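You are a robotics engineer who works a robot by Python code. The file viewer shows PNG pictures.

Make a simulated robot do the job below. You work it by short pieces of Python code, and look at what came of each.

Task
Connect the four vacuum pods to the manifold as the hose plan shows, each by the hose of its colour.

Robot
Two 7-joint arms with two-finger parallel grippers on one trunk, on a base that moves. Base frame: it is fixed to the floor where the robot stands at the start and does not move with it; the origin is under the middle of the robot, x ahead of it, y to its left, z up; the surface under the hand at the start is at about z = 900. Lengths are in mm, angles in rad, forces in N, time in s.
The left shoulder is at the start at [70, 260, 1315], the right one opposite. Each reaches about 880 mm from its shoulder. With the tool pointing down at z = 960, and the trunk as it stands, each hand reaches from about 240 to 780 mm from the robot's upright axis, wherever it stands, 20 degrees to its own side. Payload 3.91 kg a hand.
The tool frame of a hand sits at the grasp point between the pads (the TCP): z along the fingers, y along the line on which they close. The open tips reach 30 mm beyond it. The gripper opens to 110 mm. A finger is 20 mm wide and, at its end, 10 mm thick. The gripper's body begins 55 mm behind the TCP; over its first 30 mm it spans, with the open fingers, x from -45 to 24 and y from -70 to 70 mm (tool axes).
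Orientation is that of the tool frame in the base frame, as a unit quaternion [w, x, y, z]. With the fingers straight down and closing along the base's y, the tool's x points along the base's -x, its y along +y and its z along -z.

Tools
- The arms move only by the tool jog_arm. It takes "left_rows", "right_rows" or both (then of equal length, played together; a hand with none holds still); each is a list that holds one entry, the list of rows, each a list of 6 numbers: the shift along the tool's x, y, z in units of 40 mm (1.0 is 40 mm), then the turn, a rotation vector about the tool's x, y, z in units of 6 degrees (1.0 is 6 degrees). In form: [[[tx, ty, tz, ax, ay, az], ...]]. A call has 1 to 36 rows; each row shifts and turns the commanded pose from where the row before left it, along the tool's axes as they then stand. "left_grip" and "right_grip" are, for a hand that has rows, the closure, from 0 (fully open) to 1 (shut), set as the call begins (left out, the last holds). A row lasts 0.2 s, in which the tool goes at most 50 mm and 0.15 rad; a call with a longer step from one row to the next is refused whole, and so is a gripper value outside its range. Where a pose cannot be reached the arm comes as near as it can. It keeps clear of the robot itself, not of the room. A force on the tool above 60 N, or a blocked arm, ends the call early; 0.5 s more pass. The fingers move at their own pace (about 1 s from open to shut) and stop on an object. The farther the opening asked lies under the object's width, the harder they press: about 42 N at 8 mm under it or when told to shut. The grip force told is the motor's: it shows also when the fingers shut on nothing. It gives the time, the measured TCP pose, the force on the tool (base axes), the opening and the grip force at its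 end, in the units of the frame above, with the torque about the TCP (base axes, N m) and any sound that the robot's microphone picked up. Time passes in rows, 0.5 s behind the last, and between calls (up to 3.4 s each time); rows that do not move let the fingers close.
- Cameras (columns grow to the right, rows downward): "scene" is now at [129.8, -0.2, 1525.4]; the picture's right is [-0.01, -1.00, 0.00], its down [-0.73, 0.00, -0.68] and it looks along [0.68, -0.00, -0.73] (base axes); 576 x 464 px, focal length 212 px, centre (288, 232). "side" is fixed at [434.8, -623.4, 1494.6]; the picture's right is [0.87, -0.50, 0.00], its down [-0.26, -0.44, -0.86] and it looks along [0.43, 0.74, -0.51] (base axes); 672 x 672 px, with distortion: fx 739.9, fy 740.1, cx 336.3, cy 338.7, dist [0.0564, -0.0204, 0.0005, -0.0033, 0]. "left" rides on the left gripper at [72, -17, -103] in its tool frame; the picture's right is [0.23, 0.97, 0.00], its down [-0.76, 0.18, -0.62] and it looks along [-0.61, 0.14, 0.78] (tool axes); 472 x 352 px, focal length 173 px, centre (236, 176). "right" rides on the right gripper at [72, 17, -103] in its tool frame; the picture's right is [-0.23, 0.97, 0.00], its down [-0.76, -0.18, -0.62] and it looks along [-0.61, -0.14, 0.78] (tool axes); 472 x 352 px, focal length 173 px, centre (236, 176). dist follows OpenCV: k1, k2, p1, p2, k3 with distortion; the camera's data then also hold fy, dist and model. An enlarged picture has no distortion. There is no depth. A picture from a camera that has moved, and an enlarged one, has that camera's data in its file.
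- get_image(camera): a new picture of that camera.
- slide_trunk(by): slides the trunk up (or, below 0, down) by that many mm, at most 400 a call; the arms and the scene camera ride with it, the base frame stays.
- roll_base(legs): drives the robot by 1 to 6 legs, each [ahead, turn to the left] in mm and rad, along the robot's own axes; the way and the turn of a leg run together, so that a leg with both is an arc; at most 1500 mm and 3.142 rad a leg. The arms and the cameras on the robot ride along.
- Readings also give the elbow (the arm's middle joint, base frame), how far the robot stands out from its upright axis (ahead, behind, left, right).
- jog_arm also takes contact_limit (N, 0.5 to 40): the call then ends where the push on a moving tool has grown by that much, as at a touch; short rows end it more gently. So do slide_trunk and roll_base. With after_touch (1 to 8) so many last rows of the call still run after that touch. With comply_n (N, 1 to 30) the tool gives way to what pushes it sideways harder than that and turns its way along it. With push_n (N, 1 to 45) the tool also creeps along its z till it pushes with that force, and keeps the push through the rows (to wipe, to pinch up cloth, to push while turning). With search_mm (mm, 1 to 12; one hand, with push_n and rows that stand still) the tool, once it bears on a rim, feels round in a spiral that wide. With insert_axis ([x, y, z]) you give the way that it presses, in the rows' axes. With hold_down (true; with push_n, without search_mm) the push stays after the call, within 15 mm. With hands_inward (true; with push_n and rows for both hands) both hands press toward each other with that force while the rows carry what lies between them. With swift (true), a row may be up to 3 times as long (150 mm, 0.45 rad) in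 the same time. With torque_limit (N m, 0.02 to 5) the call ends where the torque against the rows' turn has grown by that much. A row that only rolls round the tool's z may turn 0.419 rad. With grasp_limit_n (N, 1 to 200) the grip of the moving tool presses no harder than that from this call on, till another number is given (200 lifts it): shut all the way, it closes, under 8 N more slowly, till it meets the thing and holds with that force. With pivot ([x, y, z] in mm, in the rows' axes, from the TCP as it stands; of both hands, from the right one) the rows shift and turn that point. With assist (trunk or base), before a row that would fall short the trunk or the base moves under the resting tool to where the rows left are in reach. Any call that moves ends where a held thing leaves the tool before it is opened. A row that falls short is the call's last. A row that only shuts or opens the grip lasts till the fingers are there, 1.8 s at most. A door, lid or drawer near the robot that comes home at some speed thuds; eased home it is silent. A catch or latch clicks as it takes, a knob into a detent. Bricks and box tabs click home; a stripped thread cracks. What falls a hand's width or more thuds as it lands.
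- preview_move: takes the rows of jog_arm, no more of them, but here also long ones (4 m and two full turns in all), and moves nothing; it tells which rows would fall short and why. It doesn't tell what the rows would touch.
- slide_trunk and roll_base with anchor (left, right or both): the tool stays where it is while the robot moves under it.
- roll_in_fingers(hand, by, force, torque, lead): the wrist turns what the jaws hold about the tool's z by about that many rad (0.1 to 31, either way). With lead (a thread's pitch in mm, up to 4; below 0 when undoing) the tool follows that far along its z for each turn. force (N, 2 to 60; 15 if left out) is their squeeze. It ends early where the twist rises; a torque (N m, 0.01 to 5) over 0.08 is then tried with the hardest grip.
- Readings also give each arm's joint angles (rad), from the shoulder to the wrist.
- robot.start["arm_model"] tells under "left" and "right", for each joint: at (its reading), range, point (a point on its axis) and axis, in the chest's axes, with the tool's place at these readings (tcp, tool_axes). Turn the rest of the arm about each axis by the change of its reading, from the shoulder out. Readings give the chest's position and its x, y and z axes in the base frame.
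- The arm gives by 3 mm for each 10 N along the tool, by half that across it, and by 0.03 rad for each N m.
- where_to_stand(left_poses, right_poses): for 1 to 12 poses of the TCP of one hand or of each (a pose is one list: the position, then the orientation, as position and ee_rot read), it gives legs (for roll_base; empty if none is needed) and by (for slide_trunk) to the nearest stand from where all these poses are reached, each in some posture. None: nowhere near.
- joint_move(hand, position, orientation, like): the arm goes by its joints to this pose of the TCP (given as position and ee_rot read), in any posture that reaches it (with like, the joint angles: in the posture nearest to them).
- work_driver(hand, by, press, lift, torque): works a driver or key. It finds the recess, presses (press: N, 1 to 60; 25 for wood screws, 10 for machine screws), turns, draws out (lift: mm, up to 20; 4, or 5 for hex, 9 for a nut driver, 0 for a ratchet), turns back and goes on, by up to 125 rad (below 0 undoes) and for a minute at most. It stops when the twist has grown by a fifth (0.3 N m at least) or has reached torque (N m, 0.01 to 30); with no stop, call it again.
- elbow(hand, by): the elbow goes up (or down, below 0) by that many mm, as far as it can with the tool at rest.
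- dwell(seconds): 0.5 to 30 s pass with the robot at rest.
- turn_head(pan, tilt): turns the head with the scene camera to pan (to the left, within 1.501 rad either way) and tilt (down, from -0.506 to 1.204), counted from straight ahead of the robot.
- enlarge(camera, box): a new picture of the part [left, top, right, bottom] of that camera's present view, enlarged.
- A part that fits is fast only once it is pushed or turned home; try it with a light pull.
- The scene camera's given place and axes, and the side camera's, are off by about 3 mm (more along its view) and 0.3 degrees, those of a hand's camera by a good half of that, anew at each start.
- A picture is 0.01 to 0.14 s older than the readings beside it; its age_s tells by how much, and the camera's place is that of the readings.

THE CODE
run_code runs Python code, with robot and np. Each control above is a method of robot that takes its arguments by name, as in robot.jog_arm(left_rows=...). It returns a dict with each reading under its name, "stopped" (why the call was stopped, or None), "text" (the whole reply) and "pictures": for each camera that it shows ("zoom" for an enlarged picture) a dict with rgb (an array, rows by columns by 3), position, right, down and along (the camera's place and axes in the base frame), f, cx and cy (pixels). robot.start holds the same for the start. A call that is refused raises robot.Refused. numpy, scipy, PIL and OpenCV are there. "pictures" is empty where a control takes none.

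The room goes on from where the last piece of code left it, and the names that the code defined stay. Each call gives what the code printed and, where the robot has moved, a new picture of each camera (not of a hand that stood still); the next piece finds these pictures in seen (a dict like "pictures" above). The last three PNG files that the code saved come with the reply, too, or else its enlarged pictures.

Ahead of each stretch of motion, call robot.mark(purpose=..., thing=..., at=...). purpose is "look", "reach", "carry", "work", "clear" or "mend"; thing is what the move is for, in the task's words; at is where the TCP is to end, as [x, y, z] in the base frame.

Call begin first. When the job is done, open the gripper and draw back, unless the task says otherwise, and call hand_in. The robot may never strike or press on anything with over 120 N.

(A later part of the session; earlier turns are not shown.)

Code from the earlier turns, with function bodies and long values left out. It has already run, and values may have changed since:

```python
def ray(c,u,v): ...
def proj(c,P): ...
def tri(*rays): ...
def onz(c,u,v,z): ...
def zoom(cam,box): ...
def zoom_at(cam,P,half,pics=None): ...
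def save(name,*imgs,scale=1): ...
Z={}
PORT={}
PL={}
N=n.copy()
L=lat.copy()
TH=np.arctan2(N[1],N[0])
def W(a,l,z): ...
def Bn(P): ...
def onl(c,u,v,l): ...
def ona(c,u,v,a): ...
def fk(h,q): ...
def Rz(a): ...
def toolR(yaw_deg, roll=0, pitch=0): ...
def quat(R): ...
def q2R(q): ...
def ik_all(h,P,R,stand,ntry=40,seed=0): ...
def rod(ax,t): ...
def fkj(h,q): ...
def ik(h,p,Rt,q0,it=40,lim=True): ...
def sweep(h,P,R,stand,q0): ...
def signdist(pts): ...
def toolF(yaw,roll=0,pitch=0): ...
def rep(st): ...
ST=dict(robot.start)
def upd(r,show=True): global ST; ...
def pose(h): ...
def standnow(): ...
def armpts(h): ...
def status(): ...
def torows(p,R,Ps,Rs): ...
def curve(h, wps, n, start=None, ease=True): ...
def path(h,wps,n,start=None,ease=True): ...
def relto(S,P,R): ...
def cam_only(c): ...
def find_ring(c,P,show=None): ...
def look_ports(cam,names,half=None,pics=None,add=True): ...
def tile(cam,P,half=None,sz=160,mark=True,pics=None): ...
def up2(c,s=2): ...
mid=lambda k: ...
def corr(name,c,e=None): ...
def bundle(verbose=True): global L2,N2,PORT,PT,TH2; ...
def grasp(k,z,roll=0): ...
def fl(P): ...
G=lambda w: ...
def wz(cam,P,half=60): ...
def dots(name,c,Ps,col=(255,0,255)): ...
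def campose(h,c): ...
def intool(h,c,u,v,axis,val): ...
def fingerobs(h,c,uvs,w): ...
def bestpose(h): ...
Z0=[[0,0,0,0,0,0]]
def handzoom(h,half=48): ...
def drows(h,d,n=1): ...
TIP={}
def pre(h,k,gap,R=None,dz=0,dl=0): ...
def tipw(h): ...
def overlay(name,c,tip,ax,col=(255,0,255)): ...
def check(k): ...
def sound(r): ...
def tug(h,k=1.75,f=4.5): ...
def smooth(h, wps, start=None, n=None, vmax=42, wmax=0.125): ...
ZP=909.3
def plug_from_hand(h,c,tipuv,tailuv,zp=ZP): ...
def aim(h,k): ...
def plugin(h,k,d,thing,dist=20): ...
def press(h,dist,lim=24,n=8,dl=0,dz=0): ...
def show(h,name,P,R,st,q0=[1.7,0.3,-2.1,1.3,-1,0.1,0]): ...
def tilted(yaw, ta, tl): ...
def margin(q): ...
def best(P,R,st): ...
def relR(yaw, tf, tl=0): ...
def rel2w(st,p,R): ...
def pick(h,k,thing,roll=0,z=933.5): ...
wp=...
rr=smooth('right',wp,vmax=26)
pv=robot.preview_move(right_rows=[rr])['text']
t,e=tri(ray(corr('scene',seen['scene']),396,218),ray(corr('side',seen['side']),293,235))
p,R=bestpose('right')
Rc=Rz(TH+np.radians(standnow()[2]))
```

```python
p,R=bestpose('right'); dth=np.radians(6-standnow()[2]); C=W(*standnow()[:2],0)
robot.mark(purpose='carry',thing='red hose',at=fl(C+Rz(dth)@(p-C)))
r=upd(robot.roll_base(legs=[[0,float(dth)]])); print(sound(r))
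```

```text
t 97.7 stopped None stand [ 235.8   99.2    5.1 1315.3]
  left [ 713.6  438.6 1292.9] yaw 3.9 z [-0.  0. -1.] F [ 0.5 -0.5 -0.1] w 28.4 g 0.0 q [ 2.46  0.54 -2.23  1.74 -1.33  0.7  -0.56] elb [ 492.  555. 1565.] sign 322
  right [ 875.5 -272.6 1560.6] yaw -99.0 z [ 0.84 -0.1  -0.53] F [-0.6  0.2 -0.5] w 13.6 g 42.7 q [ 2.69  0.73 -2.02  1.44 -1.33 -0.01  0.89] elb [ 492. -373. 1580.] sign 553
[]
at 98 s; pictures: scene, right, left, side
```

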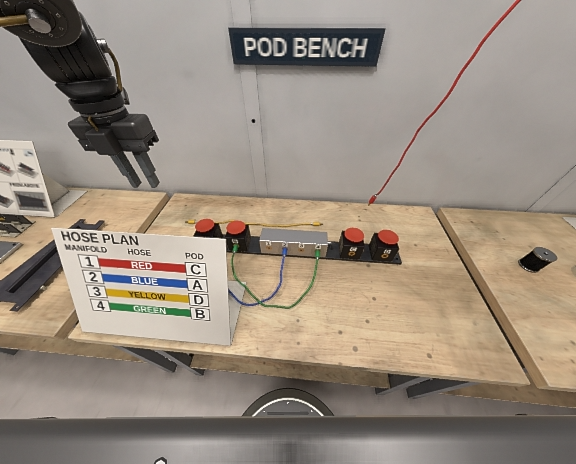

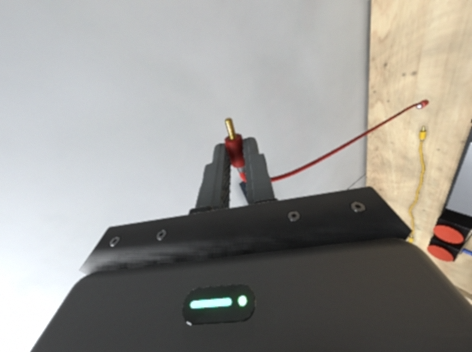

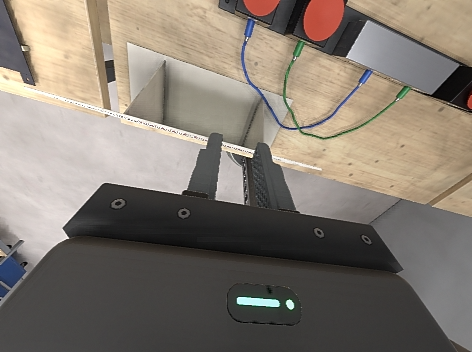

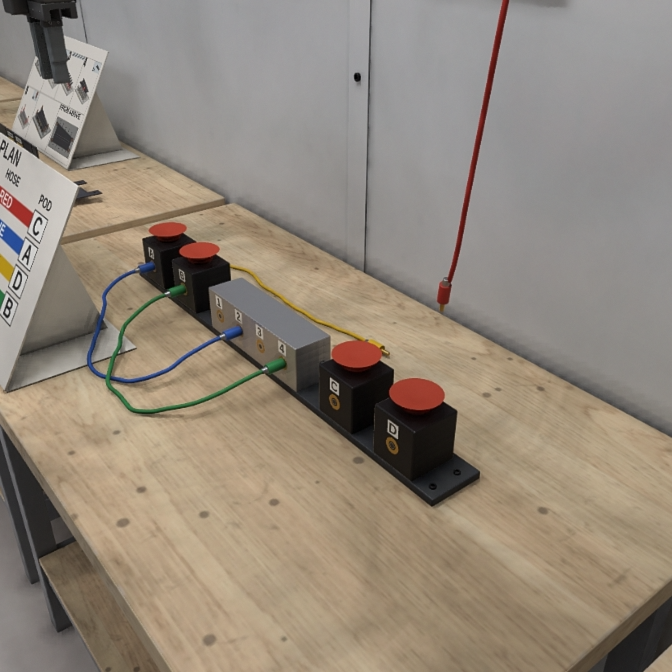

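```python
st=standnow()
wp=[rel2w(st,p,relR(yaw,tf,tl)) for p,yaw,tf,tl in[((530,-415,1560),-45,42,30),((495,-410,1520),-18,34,28),((485,-410,1472),-8,29,27)]]
for P,R in wp:
    b=best(Bn(P),R,st); print(Bn(P),Bn(R[:,0]),None if b is None else (b[0],margin(b[0]).min()))
rr=smooth('right',wp,vmax=18,wmax=0.11); print(len(rr))
pv=robot.preview_move(right_rows=[rr])['text']; print(pv)
if 'every row is in reach' in pv:
    robot.mark(purpose='carry',thing='red hose',at=fl(wp[-1][0]))
    r=upd(robot.jog_arm(right_rows=[rr])); print(sound(r))
```

```text
[ 800.34 -267.35 1560.  ] [ 0.72 -0.68  0.13] (array([ 2.8 ,  0.88, -2.09,  1.31, -1.25,  0.74, -0.1 ]), np.float64(0.16880061767040822))
[ 765.03 -265.46 1520.  ] [ 0.87 -0.33  0.37] (array([ 2.87,  0.91, -2.17,  1.45, -1.31,  0.79, -0.53]), np.float64(0.09983217102372599))
[ 755.07 -266.35 1472.  ] [ 0.9  -0.16  0.4 ] (array([ 2.86,  0.97, -2.2 ,  1.58, -1.3 ,  0.78, -0.67]), np.float64(0.11164835139606977))
19
every row is in reach
t 107.3 stopped None stand [ 235.    97.4    5.1 1316.2]
  left [ 713.9  436.6 1293.3] yaw 3.9 z [-0.  0. -1.] F [-0.3 -1.1 -0.4] w 28.4 g 0.0 q [ 2.46  0.54 -2.23  1.74 -1.33  0.7  -0.56] elb [ 492.  555. 1565.] sign 322
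  right [ 754.3 -271.  1472.1] yaw -10.4 z [ 0.43  0.47 -0.77] F [ 0.4  0.6 -0.5] w 13.6 g 41.8 q [ 2.84  0.99 -2.15  1.58 -1.34  0.75 -0.68] elb [ 441. -448. 1531.] sign 555
[]
at 108 s; pictures: scene, right, side
```

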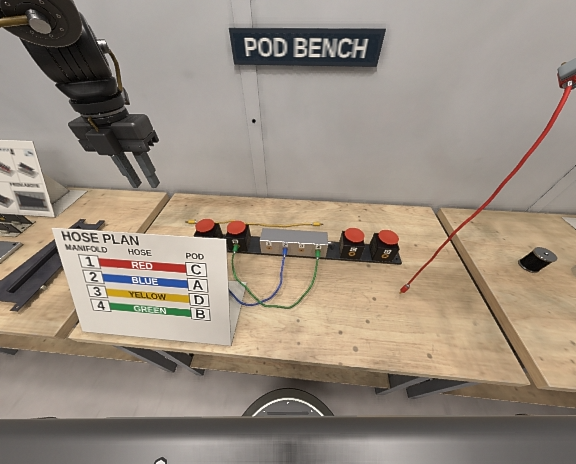

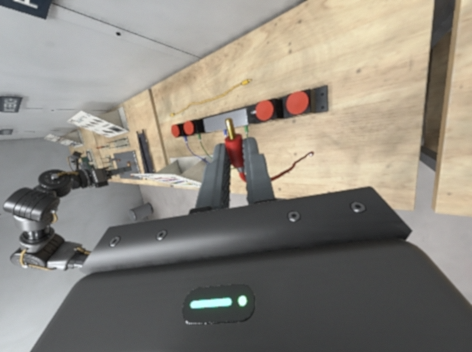

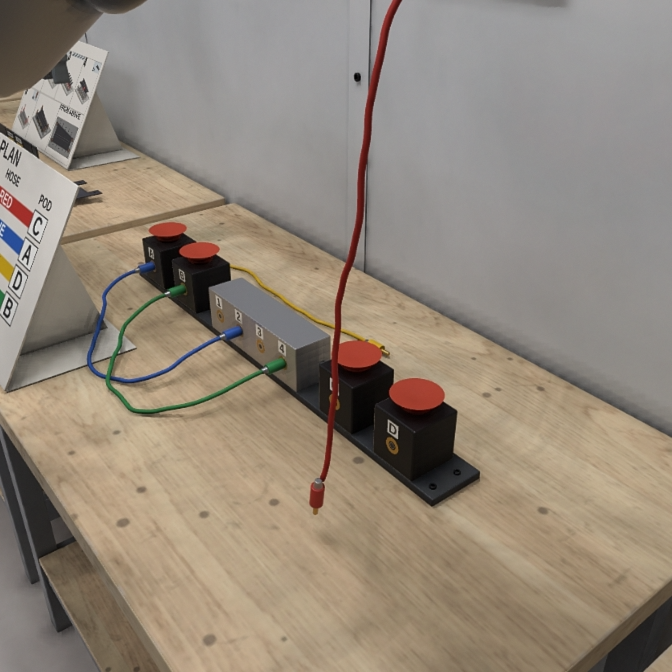

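```python
t,e=tri(ray(corr('scene',seen['scene']),401,293),ray(corr('side',seen['side']),315,514)); print(Bn(t),e)
TIP['right']=np.array([30.3,0,25.2])
P1,R1=pre('right','1',7,toolF(0,5))
wp=[(W(755,-235,1418),tilted(0,24,25)),(W(755,-110,1320),tilted(12,14,14)),(W(760,80,1180),tilted(10,5,7)),(W(776,205,1045),R1),(P1,R1)]
rr=smooth('right',wp,vmax=30); print(len(rr))
pv=robot.preview_move(right_rows=[rr+[[0.85,0,0,0,0,0]]])['text']; print(pv)
if 'every row is in reach' in pv:
    robot.mark(purpose='carry',thing='red hose',at=fl(P1))
    r=upd(robot.jog_arm(right_rows=[rr+Z0])); print(sound(r))
save('a.png',*aim('right','1'))
Z['r2']=zoom('right',[120,60,280,179]); save('c.png',Z['r2']['rgb'],scale=2)
```

```text
[ 690.29 -202.05  932.67] [1.7737555986620157, 1.7737555986618092]
27
every row is in reach
t 118.6 stopped None stand [ 234.9   98.     5.1 1319.4]
  left [ 713.7  437.2 1293.2] yaw 3.9 z [-0.  0. -1.] F [-0.4  1.  -0.4] w 28.4 g 0.0 q [ 2.45  0.54 -2.23  1.75 -1.33  0.69 -0.55] elb [ 494.  560. 1567.] sign 322
  right [776.8 213.8 968. ] yaw 0.4 z [-0.    0.09 -1.  ] F [-0.8 -0.6  0.1] w 13.6 g 41.8 q [ 1.66 -0.25 -2.16  1.14 -0.94  0.33 -0.01] elb [ 678.   -7. 1334.] sign 137
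[]
right 1 tip [807.8  217.15 943.4 ] port [817.76 214.67 946.28]
at 119 s; pictures: scene, right, side, a.png, c.png
```

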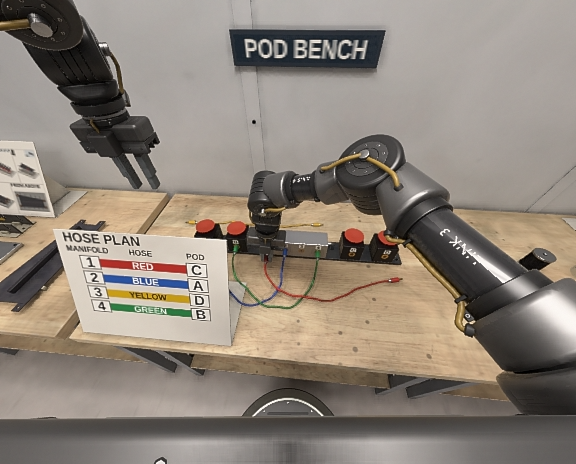

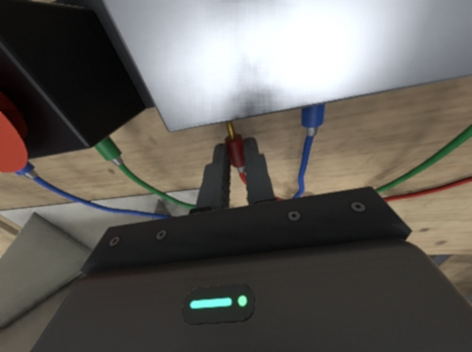

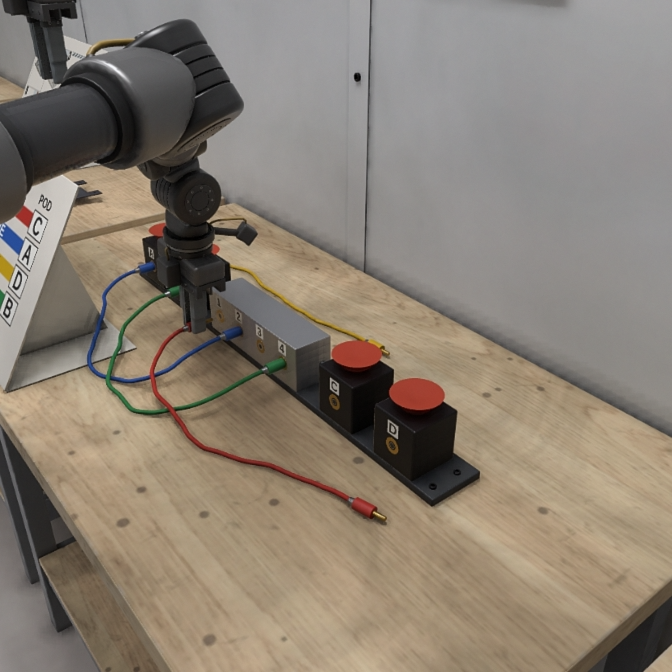

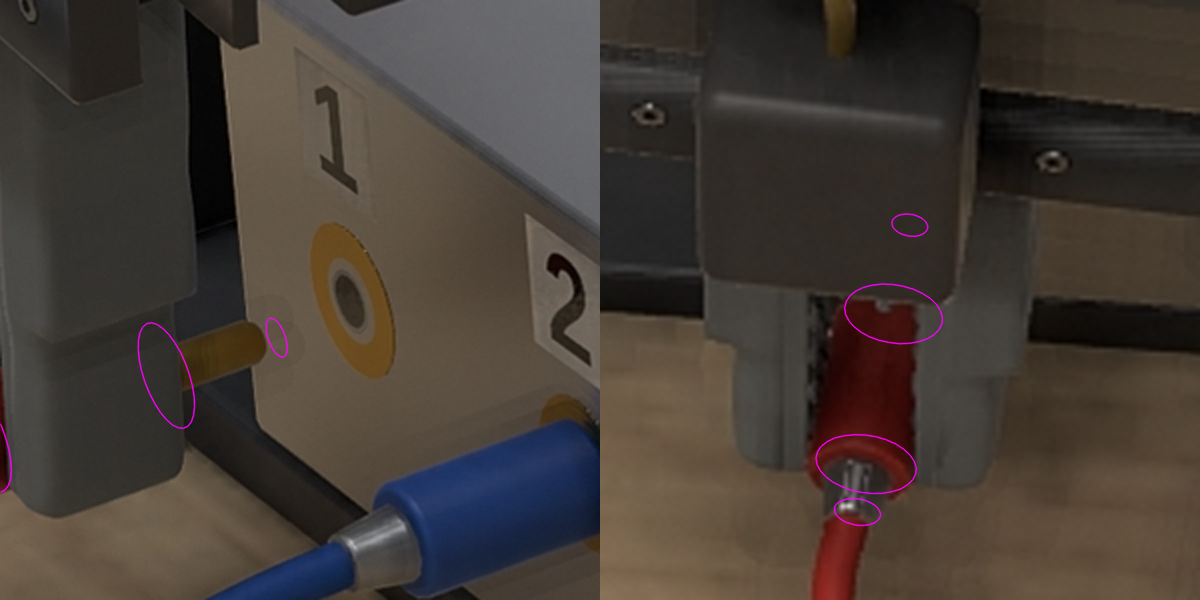

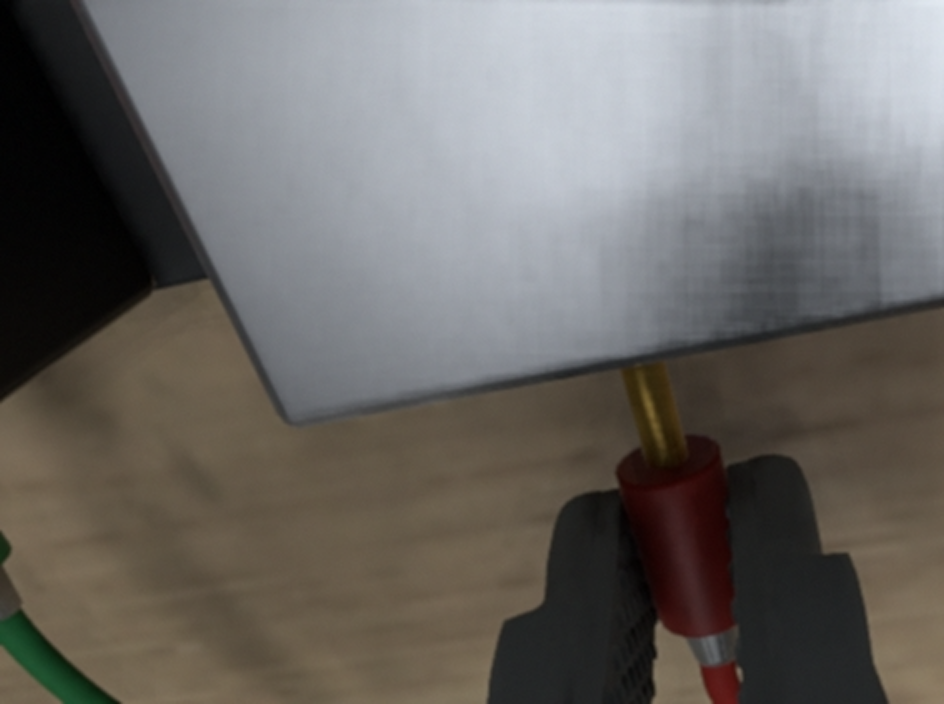

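```python
def scene_bias(names):
    c0=robot.get_image(camera='scene')['pictures']['scene']; out=[]
    for k in names:
        c=zoom_at('scene',PORT[k],48,{'scene':c0}); c2=corr('scene',c); f=find_ring(c2,PORT[k])
        if f and 1.05<f[2]<1.4: out.append(Bn(ona(c2,f[0],f[1],PORT[k]@N)-PORT[k]))
    print('scene bias',np.array(out).round(1).tolist()); return W(*np.mean(out,0)) if out else np.zeros(3)
def solve_tip(h,k,side_uv,rear_uv,refs):
    ax=bestpose(h)[1][:,0]; b=scene_bias(refs); o,d=ray(corr('scene',Z['c'+k]),*rear_uv)
    T,e=tri(ray(corr('side',Z['s'+k]),*side_uv),(o-b+42*ax,d)); print('tip - port',Bn(T-PORT[k]),np.round(e,2),'kin',Bn(tipw(h)-PORT[k])); return T
T=solve_tip('right','1',(260,340),(259,463),'3CD')
p,R=campose('right',Z['r2']); c=onz(corr('right',Z['r2']),287/2,427/2,p[2]+(984-bestpose('right')[0][2]))
d=Bn(c-(p+R@TIP['right'])); print('corner from tip',d,'-> tip l offset',28.8-d[1])
print('side on l',Bn(onl(corr('side',Z['s1']),260,340,PORT['1']@L+28.8-d[1])-PORT['1']))
```

```text
scene bias [[0.0, 0.2, 0.4], [0.0, 0.1, -0.0], [0.0, 0.2, -0.2]]
tip - port [-11.2    3.29  -2.41] [0.89 0.89] kin [-9.96  2.48 -2.88]
corner from tip [13.65 25.72 40.59] -> tip l offset 3.07789646125088
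side on l [-12.09   3.08  -2.73]
at 119 s; pictures: 387_zoom.png, 388_zoom.png, 389_zoom.png
```

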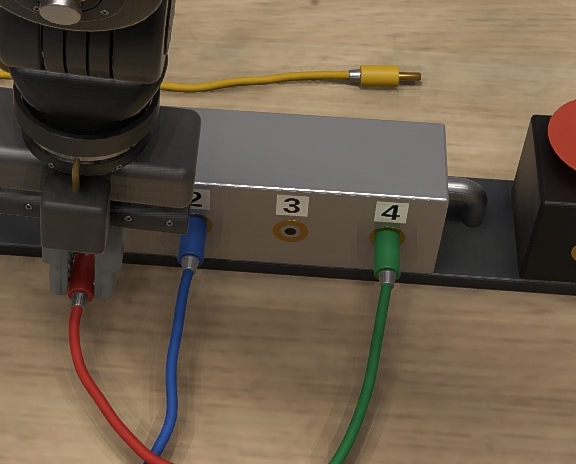

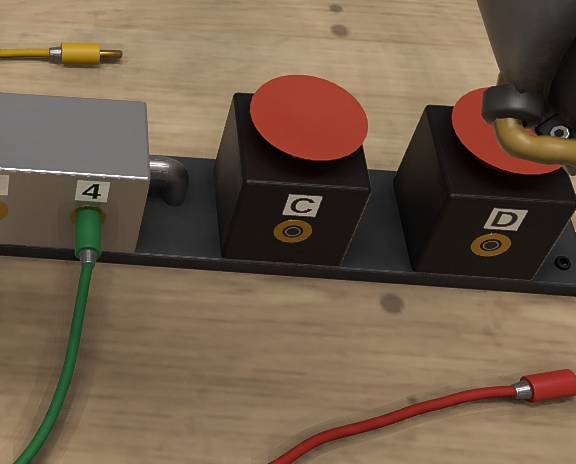

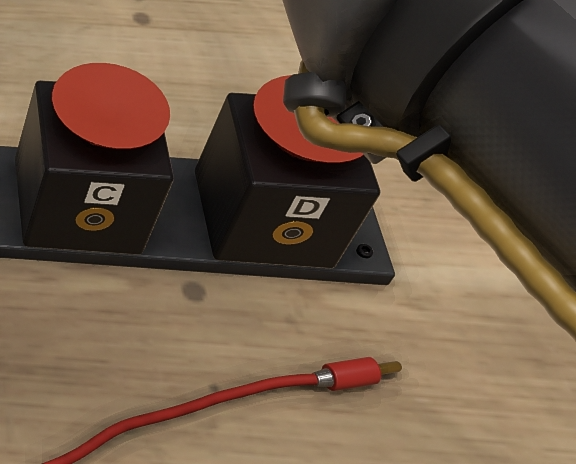

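```python
def insert(h,k,off,thing):
    # off: tip minus port in bench axes
    robot.mark(purpose='work',thing=thing,at=fl(pose(h)[0]+W(16-off[0],-off[1],-off[2])))
    a0=tipw(h)@N; first=max(-off[0]-4,0.5)
    rows=drows(h,W(first,-off[1],-off[2]),2)+drows(h,W(-off[0]-first+4.5,0,0),4)
    r=upd(robot.jog_arm(**{h+'_rows':[rows]},contact_limit=3),False)
    dep=tipw(h)@N-a0+off[0]; dk=(tipw(h)-PORT[k])@N-1.4; print('eased %.1f (kin %.1f)'%(dep,dk),r['stopped'],Bn(r[h+'_ft_force'])); dep=(dep+dk)/2
    if dep<2.0: return False
    r=press(h,16-dep+9)
    if not sound(r): return False
    robot.mark(purpose='work',thing='light pull on '+thing,at=fl(pose(h)[0]))
    r=tug(h,f=5); return True
print(insert('right','1',(-11.7,3.1,-2.6),'red hose at manifold port 1'))
status(); s,c=check('1')
```

```text
eased 2.6 (kin 2.9) stopped in row 6 (right hand): the force on the tool changed by as much as was asked; the commanded pose now lies on the row's line, as far along as the tool got [ 0.18 -0.83 -0.3 ]
press right F [-18.67  -6.23  -1.  ] ['heard: snap'] None tip [834.41 213.49 945.53]
pull right 13.5 F [ 4.27  0.48 -4.74] [] tip [834.06 213.68 945.34]
True
t 123.9 stopped None stand [ 238.8   97.8    5.1 1316.4]
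  left [ 715.8  438.5 1291.2] yaw 3.9 z [-0. -0. -1.] F [-0.2  0.6  0.4] w 28.4 g 0.0 q [ 2.46  0.54 -2.23  1.74 -1.33  0.7  -0.56] elb [ 493.  556. 1564.] sign 322
  right [803.3 210.3 970.2] yaw 0.2 z [-0.    0.09 -1.  ] F [ 4.8  0.6 -4.8] w 13.6 g 42.1 q [ 1.62 -0.25 -2.12  0.98 -1.02  0.36 -0.15] elb [ 677.   -3. 1318.] sign 161
at 124 s; pictures: scene, right, side, a.png
```

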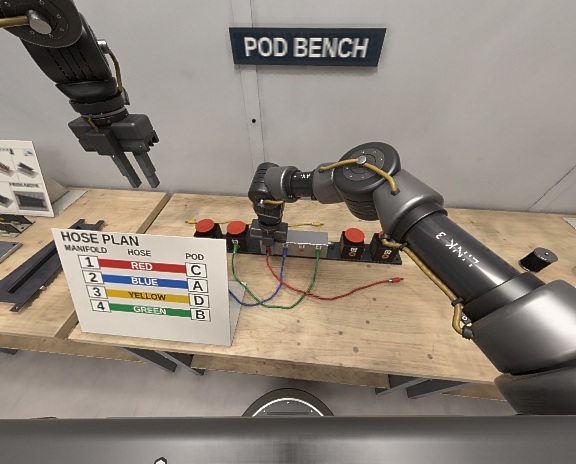

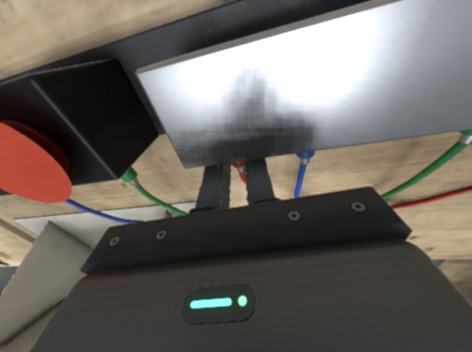

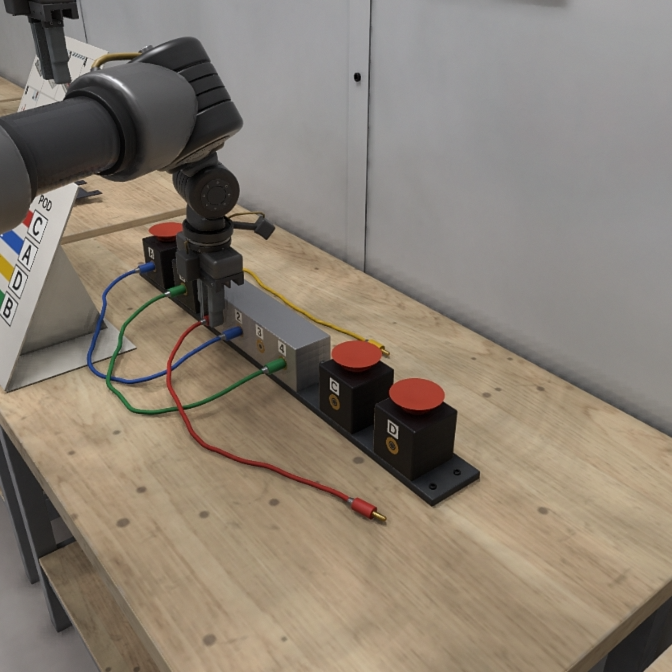

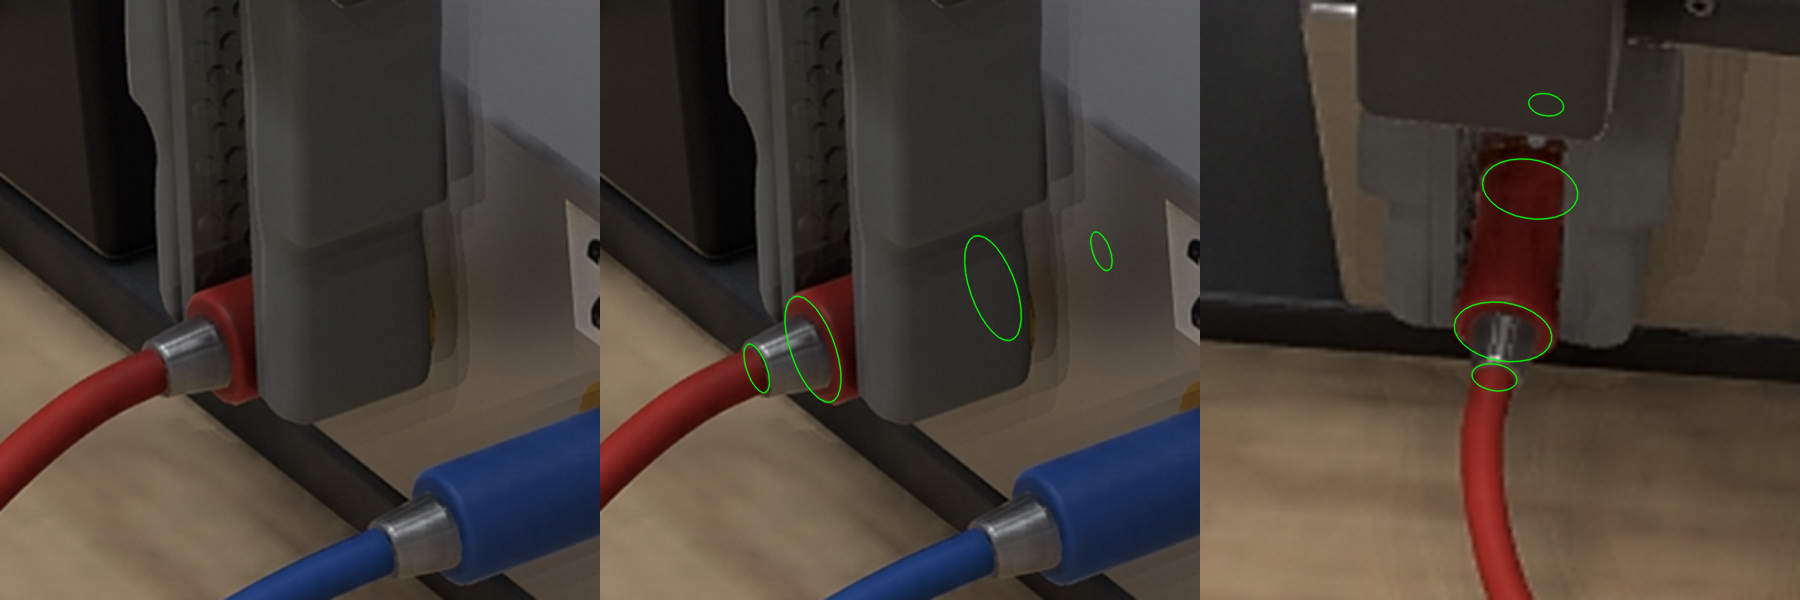

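```python
g=onz(corr('side',seen['side']),367,510,ZP); print(Bn(g))
Z['fs']=up2(tile('side',g,sz=300)); Z['fc']=up2(tile('scene',g,sz=150),4)
save('a.png',Z['fs']['rgb'],Z['fc']['rgb'])
```

```text
[ 751.9  -213.74  909.3 ]
at 124 s; pictures: a.png
```

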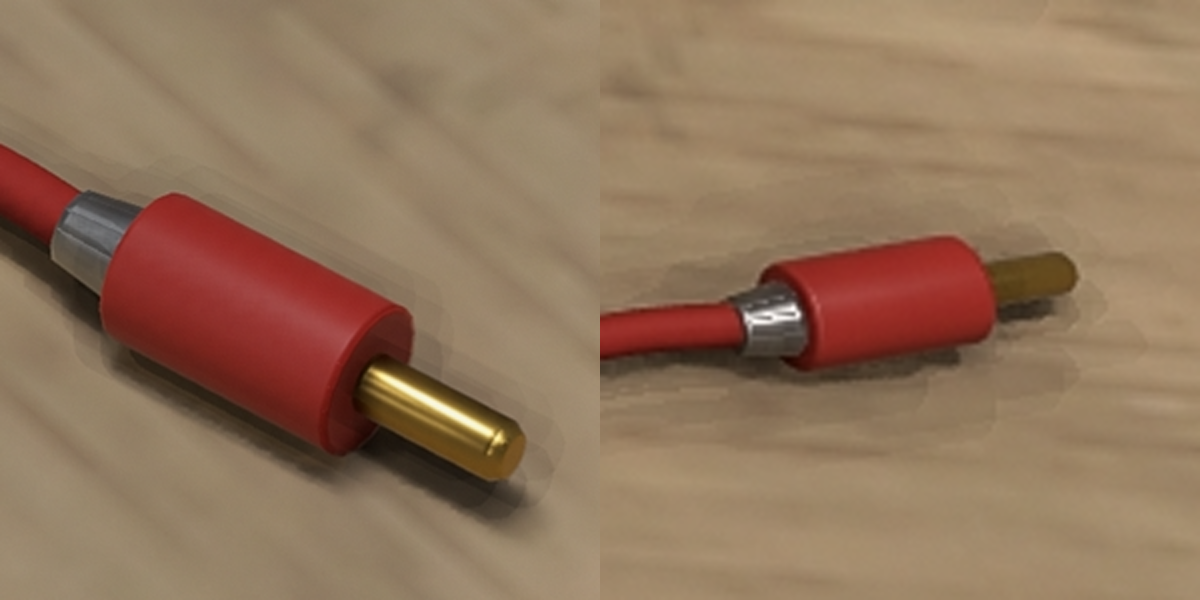

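```python
def plug_fixed(su,cu):
    out=[]
    for a,b in zip(su,cu):
        P,e=tri(ray(corr('side',Z['fs']),*a),ray(corr('scene',Z['fc']),*b)); print(Bn(P),np.round(e,2)); out.append(P)
    print('len',np.linalg.norm(out[0]-out[1])); return tuple(out)
PL['red2']=plug_fixed([(513,456),(72,226)],[(470,271),(135,326)])
GD=31.5
P,R=grasp('red2',975,3); print(Bn(P),Bn(R[:,2]),Bn(R[:,0]))
p0,R0_=bestpose('right')
wp=[(W(795,206,1050),toolF(0,5)),(W(760,20,1075),toolF(-35,3)),(P+W(-8,25,65),toolF(-64,3)),(P,R)]
rr=Z0*3+smooth('right',wp,(p0+W(-2.5,0,1.5),R0_),vmax=38)+Z0; print(len(rr))
pv=robot.preview_move(right_rows=[rr])['text']; print(pv)
if 'every row is in reach' in pv and R[:,2]@N>0:
    robot.mark(purpose='reach',thing='red hose, free end',at=fl(P))
    r=upd(robot.jog_arm(right_rows=[rr],right_grip=G(26))); print(sound(r))
    Z['r']=wz('right',mid('red2')); save('a.png',dots('right',Z['r'],PL['red2']),scale=2); print(Bn(bestpose('right')[0]-P))
```

```text
[ 759.64 -236.33  908.08] [0.17 0.17]
[ 746.51 -188.08  908.4 ] [0.28 0.28]
len 50.001443432138885
[ 747.99 -206.85  975.  ] [ 0.05  0.01 -1.  ] [ 0.26 -0.96  0.  ]
21
every row is in reach
t 129.7 stopped None stand [ 236.4   98.2    5.1 1318. ]
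  left [ 714.   437.2 1293.4] yaw 3.9 z [-0. -0. -1.] F [ 0.4  0.5 -0.4] w 28.4 g 0.2 q [ 2.45  0.54 -2.23  1.74 -1.33  0.7  -0.56] elb [ 494.  556. 1566.] sign 323
  right [ 745.9 -205.   974.4] yaw -74.9 z [ 0.06  0.01 -1.  ] F [-0.8 -0.2 -1. ] w 25.2 g 0.0 q [ 1.7   0.84 -2.07  1.91 -1.13 -0.09  0.86] elb [ 628. -392. 1335.] sign 485
[]
[-1.24  2.15 -0.17]
at 130 s; pictures: scene, right, side, a.png
```

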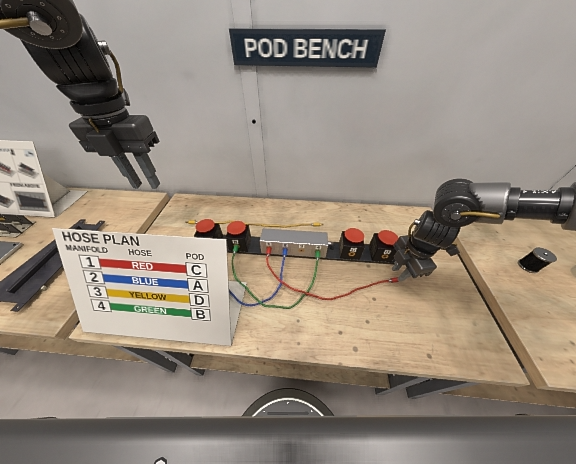

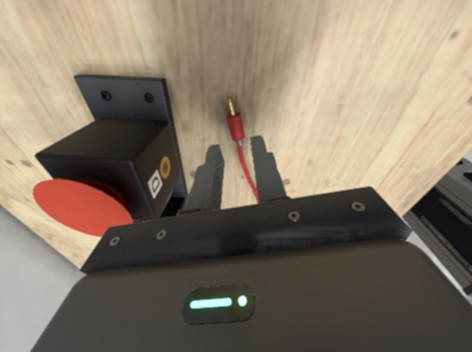

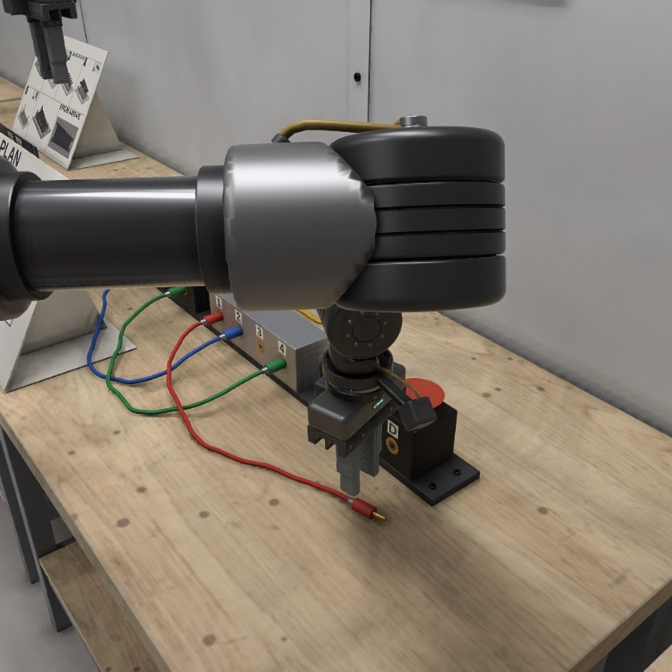

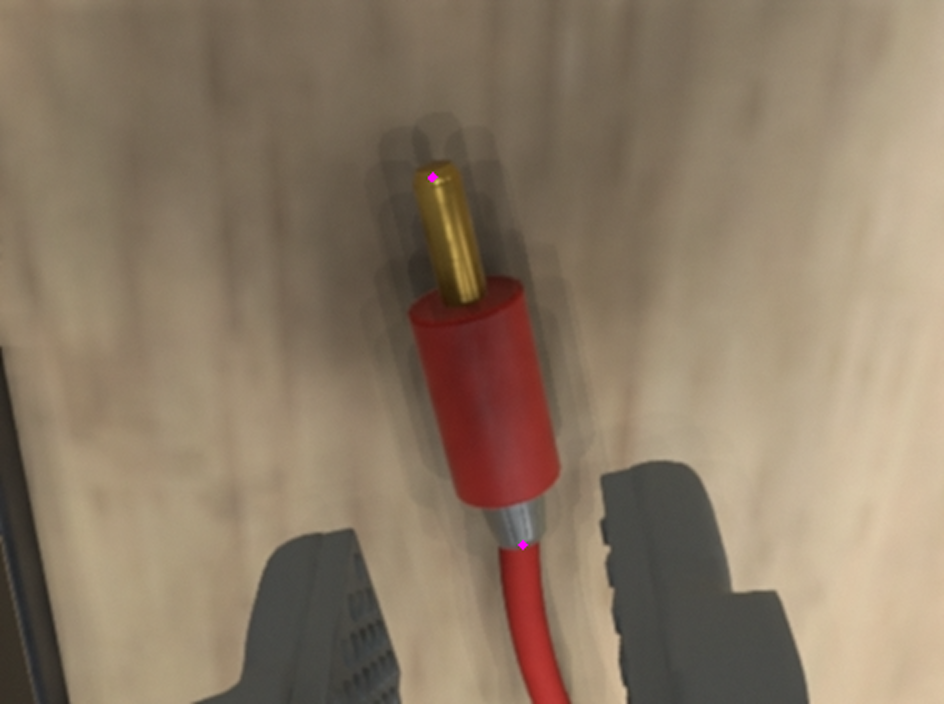

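```python
PL['red2']=plug_from_hand('right',Z['r'],(218,84),(260,271))
P,R=pick('right','red2','red hose, free end',3,933.6)
```

```text
right tip [ 758.38 -238.04  909.3 ] tail [ 746.19 -189.45  909.3 ] len 50.1
error [-0.88 -0.3   0.6 ] tool [ 0.08  0.9  -0.65] None [-0.11 -0.08  0.1 ]
t 132.7 stopped None stand [ 236.5   98.     5.1 1318. ]
  left [ 714.1  437.  1293.4] yaw 3.9 z [-0. -0. -1.] F [-0.3  0.5  0. ] w 28.4 g 0.1 q [ 2.45  0.54 -2.23  1.74 -1.33  0.7  -0.56] elb [ 495.  556. 1565.] sign 323
  right [ 748.4 -208.8  933.2] yaw -75.8 z [ 0.05  0.01 -1.  ] F [0.1 0.6 0. ] w 13.1 g 42.1 q [ 1.6   0.83 -2.08  1.83 -1.06 -0.14  0.82] elb [ 627. -388. 1310.] sign 491
[ 748.78 -208.17  934.  ]
at 133 s; pictures: scene, right, side, a.png
```

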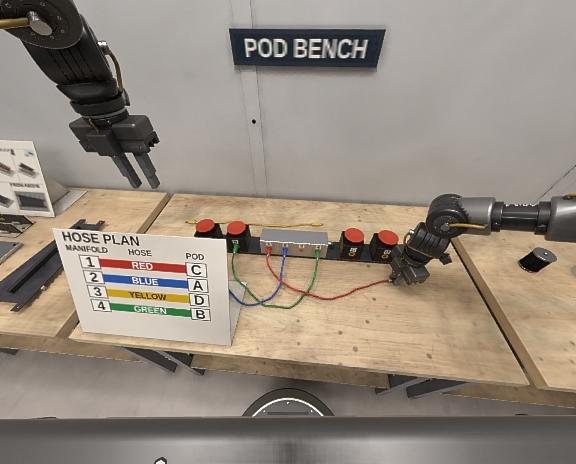

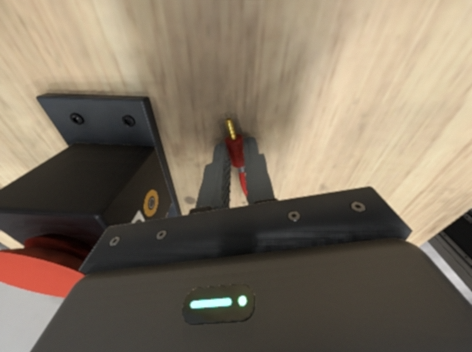

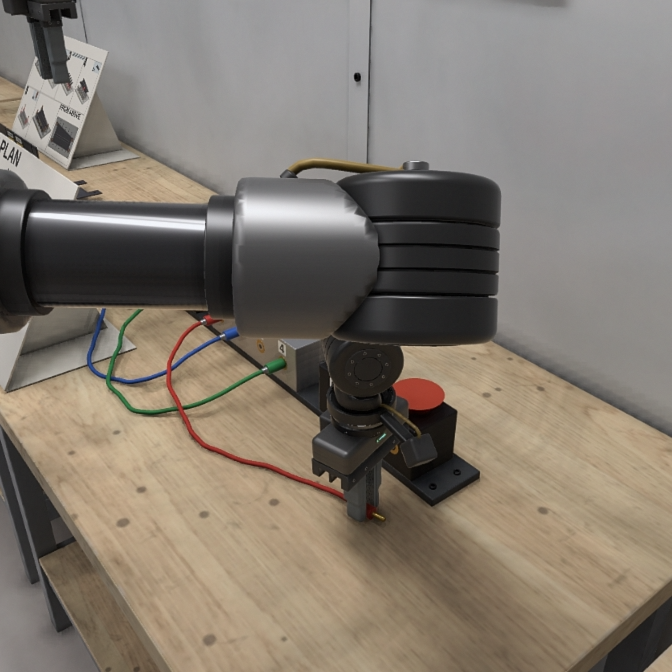

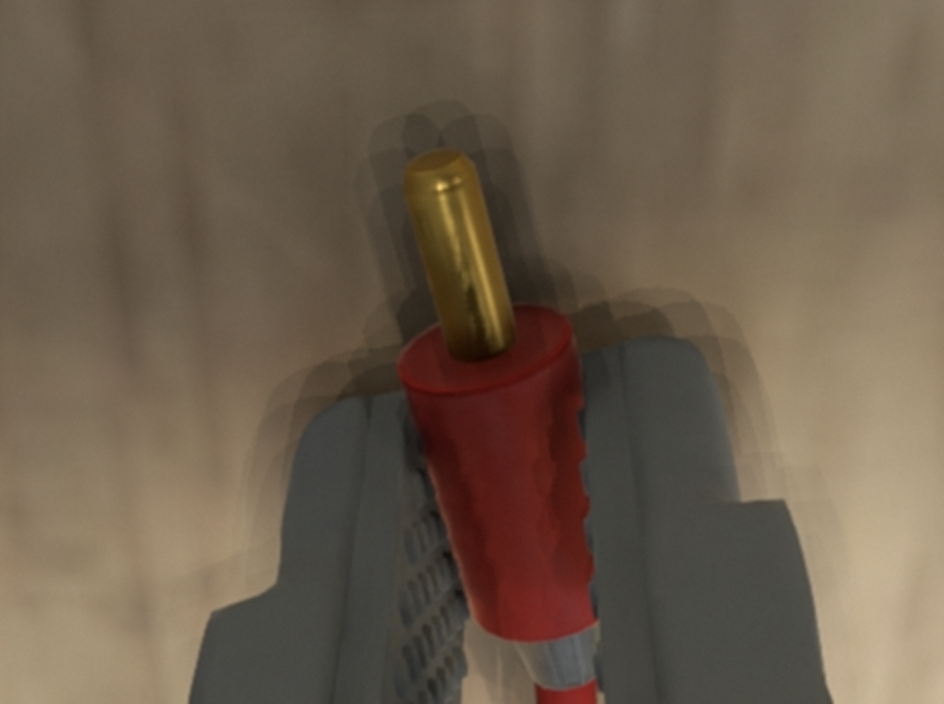

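```python
TIP['right']=np.array([30.3,0,24.9])
P1,R1=pre('right','C',8)
wp=[(W(742,-195,995),toolF(-68,2)),(W(755,-115,1005),toolF(-22)),(P1+W(-5,-3,8),toolF(-2)),(P1,R1)]
rr=smooth('right',wp,vmax=25,wmax=0.12); print(len(rr))
pv=robot.preview_move(right_rows=[rr])['text']; print(pv)
if 'every row is in reach' in pv:
    robot.mark(purpose='carry',thing='red hose, free end',at=fl(P1))
    r=upd(robot.jog_arm(right_rows=[rr+Z0])); print(sound(r))
Z['r2']=zoom('right',[140,60,300,179]); save('c.png',Z['r2']['rgb'],scale=2)
save('a.png',*aim('right','C'))
```

```text
15
every row is in reach
t 136.2 stopped None stand [ 235.6   98.2    5.1 1314.8]
  left [ 714.1  437.2 1293.4] yaw 3.9 z [-0. -0. -1.] F [-0.3  0.3  0.6] w 28.4 g 0.1 q [ 2.46  0.54 -2.23  1.74 -1.33  0.7  -0.56] elb [ 492.  553. 1566.] sign 322
  right [778.6 -72.  972.1] yaw -0.1 z [-0.01  0.01 -1.  ] F [0.1 0.6 0.1] w 13.1 g 41.9 q [ 1.7   0.45 -2.09  1.7  -1.09  0.06 -0.24] elb [ 689. -265. 1347.] sign 366
[]
right C tip [809.83 -70.84 946.59] port [817.86 -69.02 946.28]
at 136 s; pictures: scene, right, side, c.png, a.png
```

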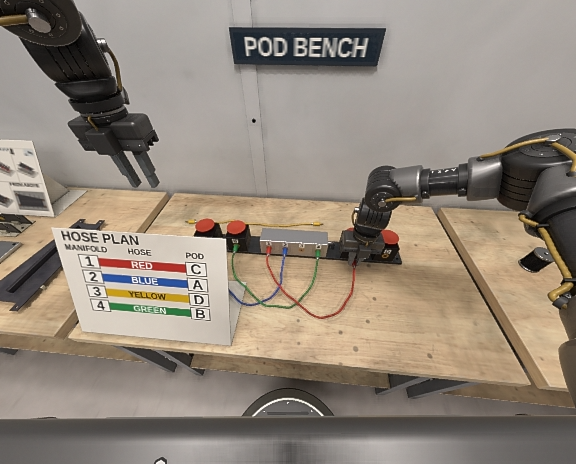

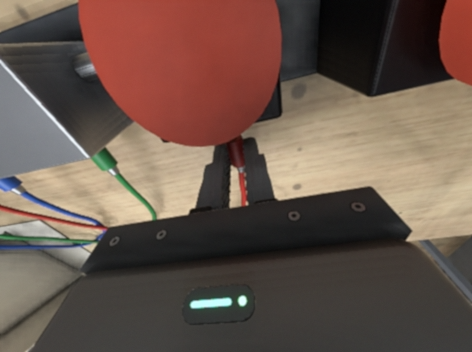

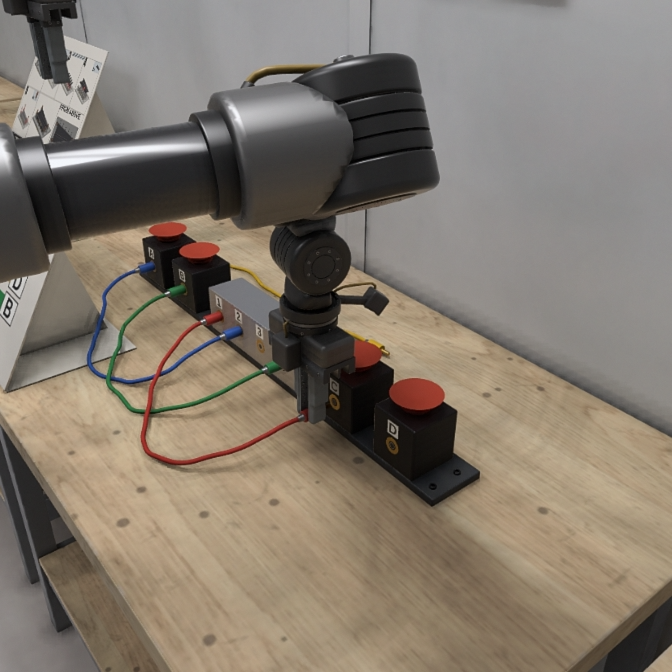

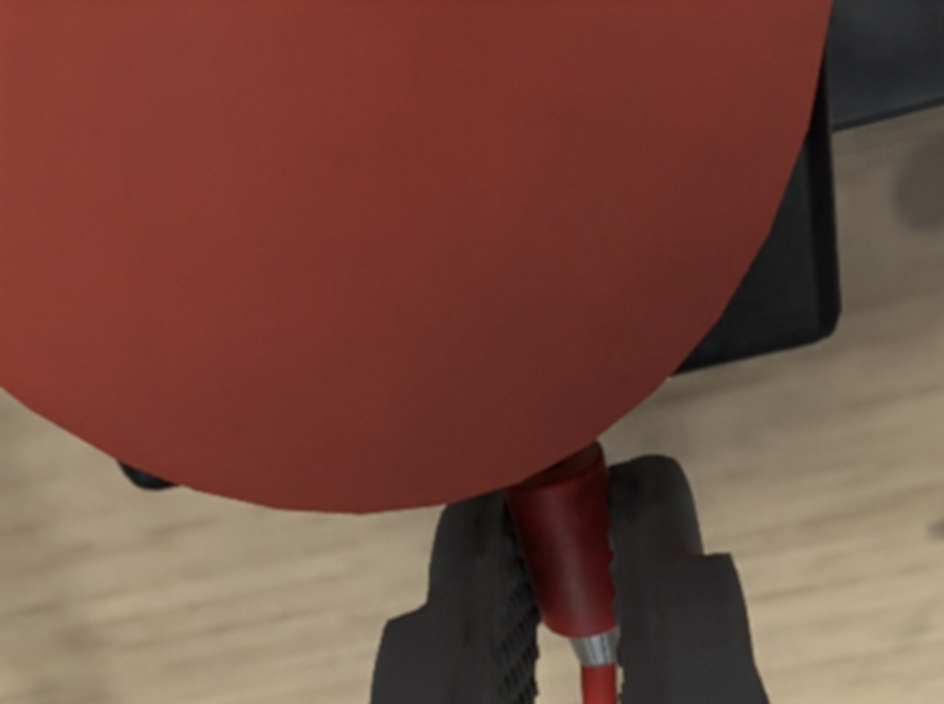

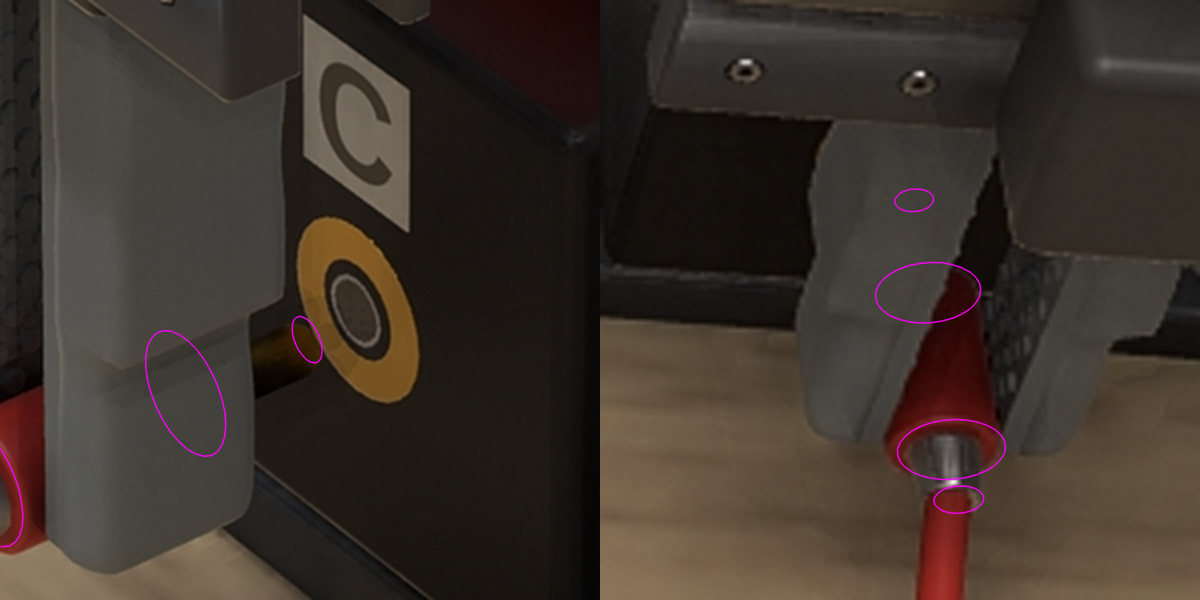

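```python
T=solve_tip('right','C',(313,348),(342,449),'3D')
def podoff(h,c,uv1,uv2):
    p,R=campose(h,c); zt=p[2]+(984-bestpose(h)[0][2]); m=(onz(corr(h,c),*uv1,zt)+onz(corr(h,c),*uv2,zt))/2
    d=Bn(p+R@TIP[h]-m); print('tip from pod middle',d); return d
d=podoff('right',Z['r2'],(133/2,494/2),(841/2,336/2))
print('side on l',Bn(onl(corr('side',Z['sC']),313,348,PORT['C']@L+d[1])-PORT['C']))
save('a.png',np.clip(Z['sC']['rgb']*2.2,0,255))
```

```text
scene bias [[0.0, -0.0, 0.1], [-0.0, 0.0, -0.3]]
tip - port [-6.7  -1.18 -1.64] [0.09 0.09] kin [-8.03 -1.82  0.31]
tip from pod middle [ -8.32  -1.22 -37.42]
side on l [-6.82 -1.22 -1.65]
at 136 s; pictures: a.png
```

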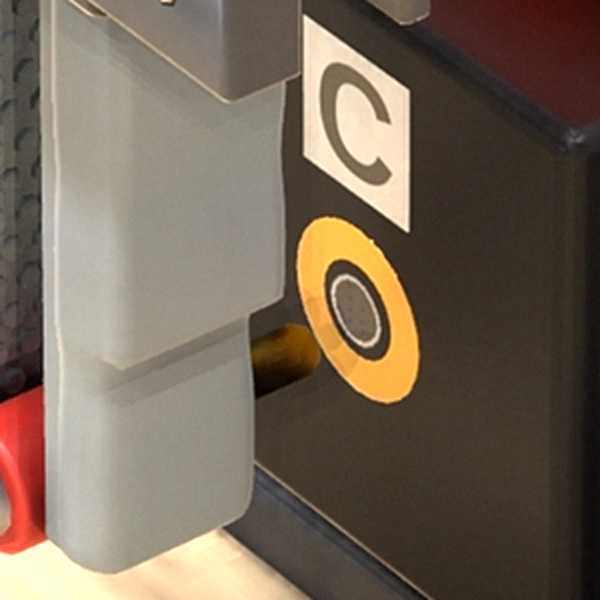

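```python
print(insert('right','C',(-7.3,-1.2,-1.5),'red hose at pod C'))
status(); s,c=check('C')
```

```text
eased 2.7 (kin 0.5) stopped in row 6 (right hand): the force on the tool changed by as much as was asked; the commanded pose now lies on the row's line, as far along as the tool got [-0.69  0.81 -1.4 ]
False
t 138.0 stopped stopped in row 6 (right hand): the force on the tool changed by as much as was asked; the commanded pose now lies on the row's line, as far along as the tool got stand [ 235.7   98.1    5.1 1314.8]
  left [ 714.2  437.1 1293.4] yaw 3.9 z [-0. -0. -1.] F [-0.2 -0.6 -1. ] w 28.4 g 0.0 q [ 2.46  0.54 -2.23  1.74 -1.33  0.7  -0.56] elb [ 492.  553. 1566.] sign 322
  right [788.7 -70.7 972.1] yaw -0.1 z [-0.01  0.01 -1.  ] F [-0.7  0.8 -1.4] w 13.1 g 41.8 q [ 1.7   0.44 -2.09  1.66 -1.1   0.08 -0.27] elb [ 694. -258. 1341.] sign 368
at 138 s; pictures: scene, right, side, a.png
```

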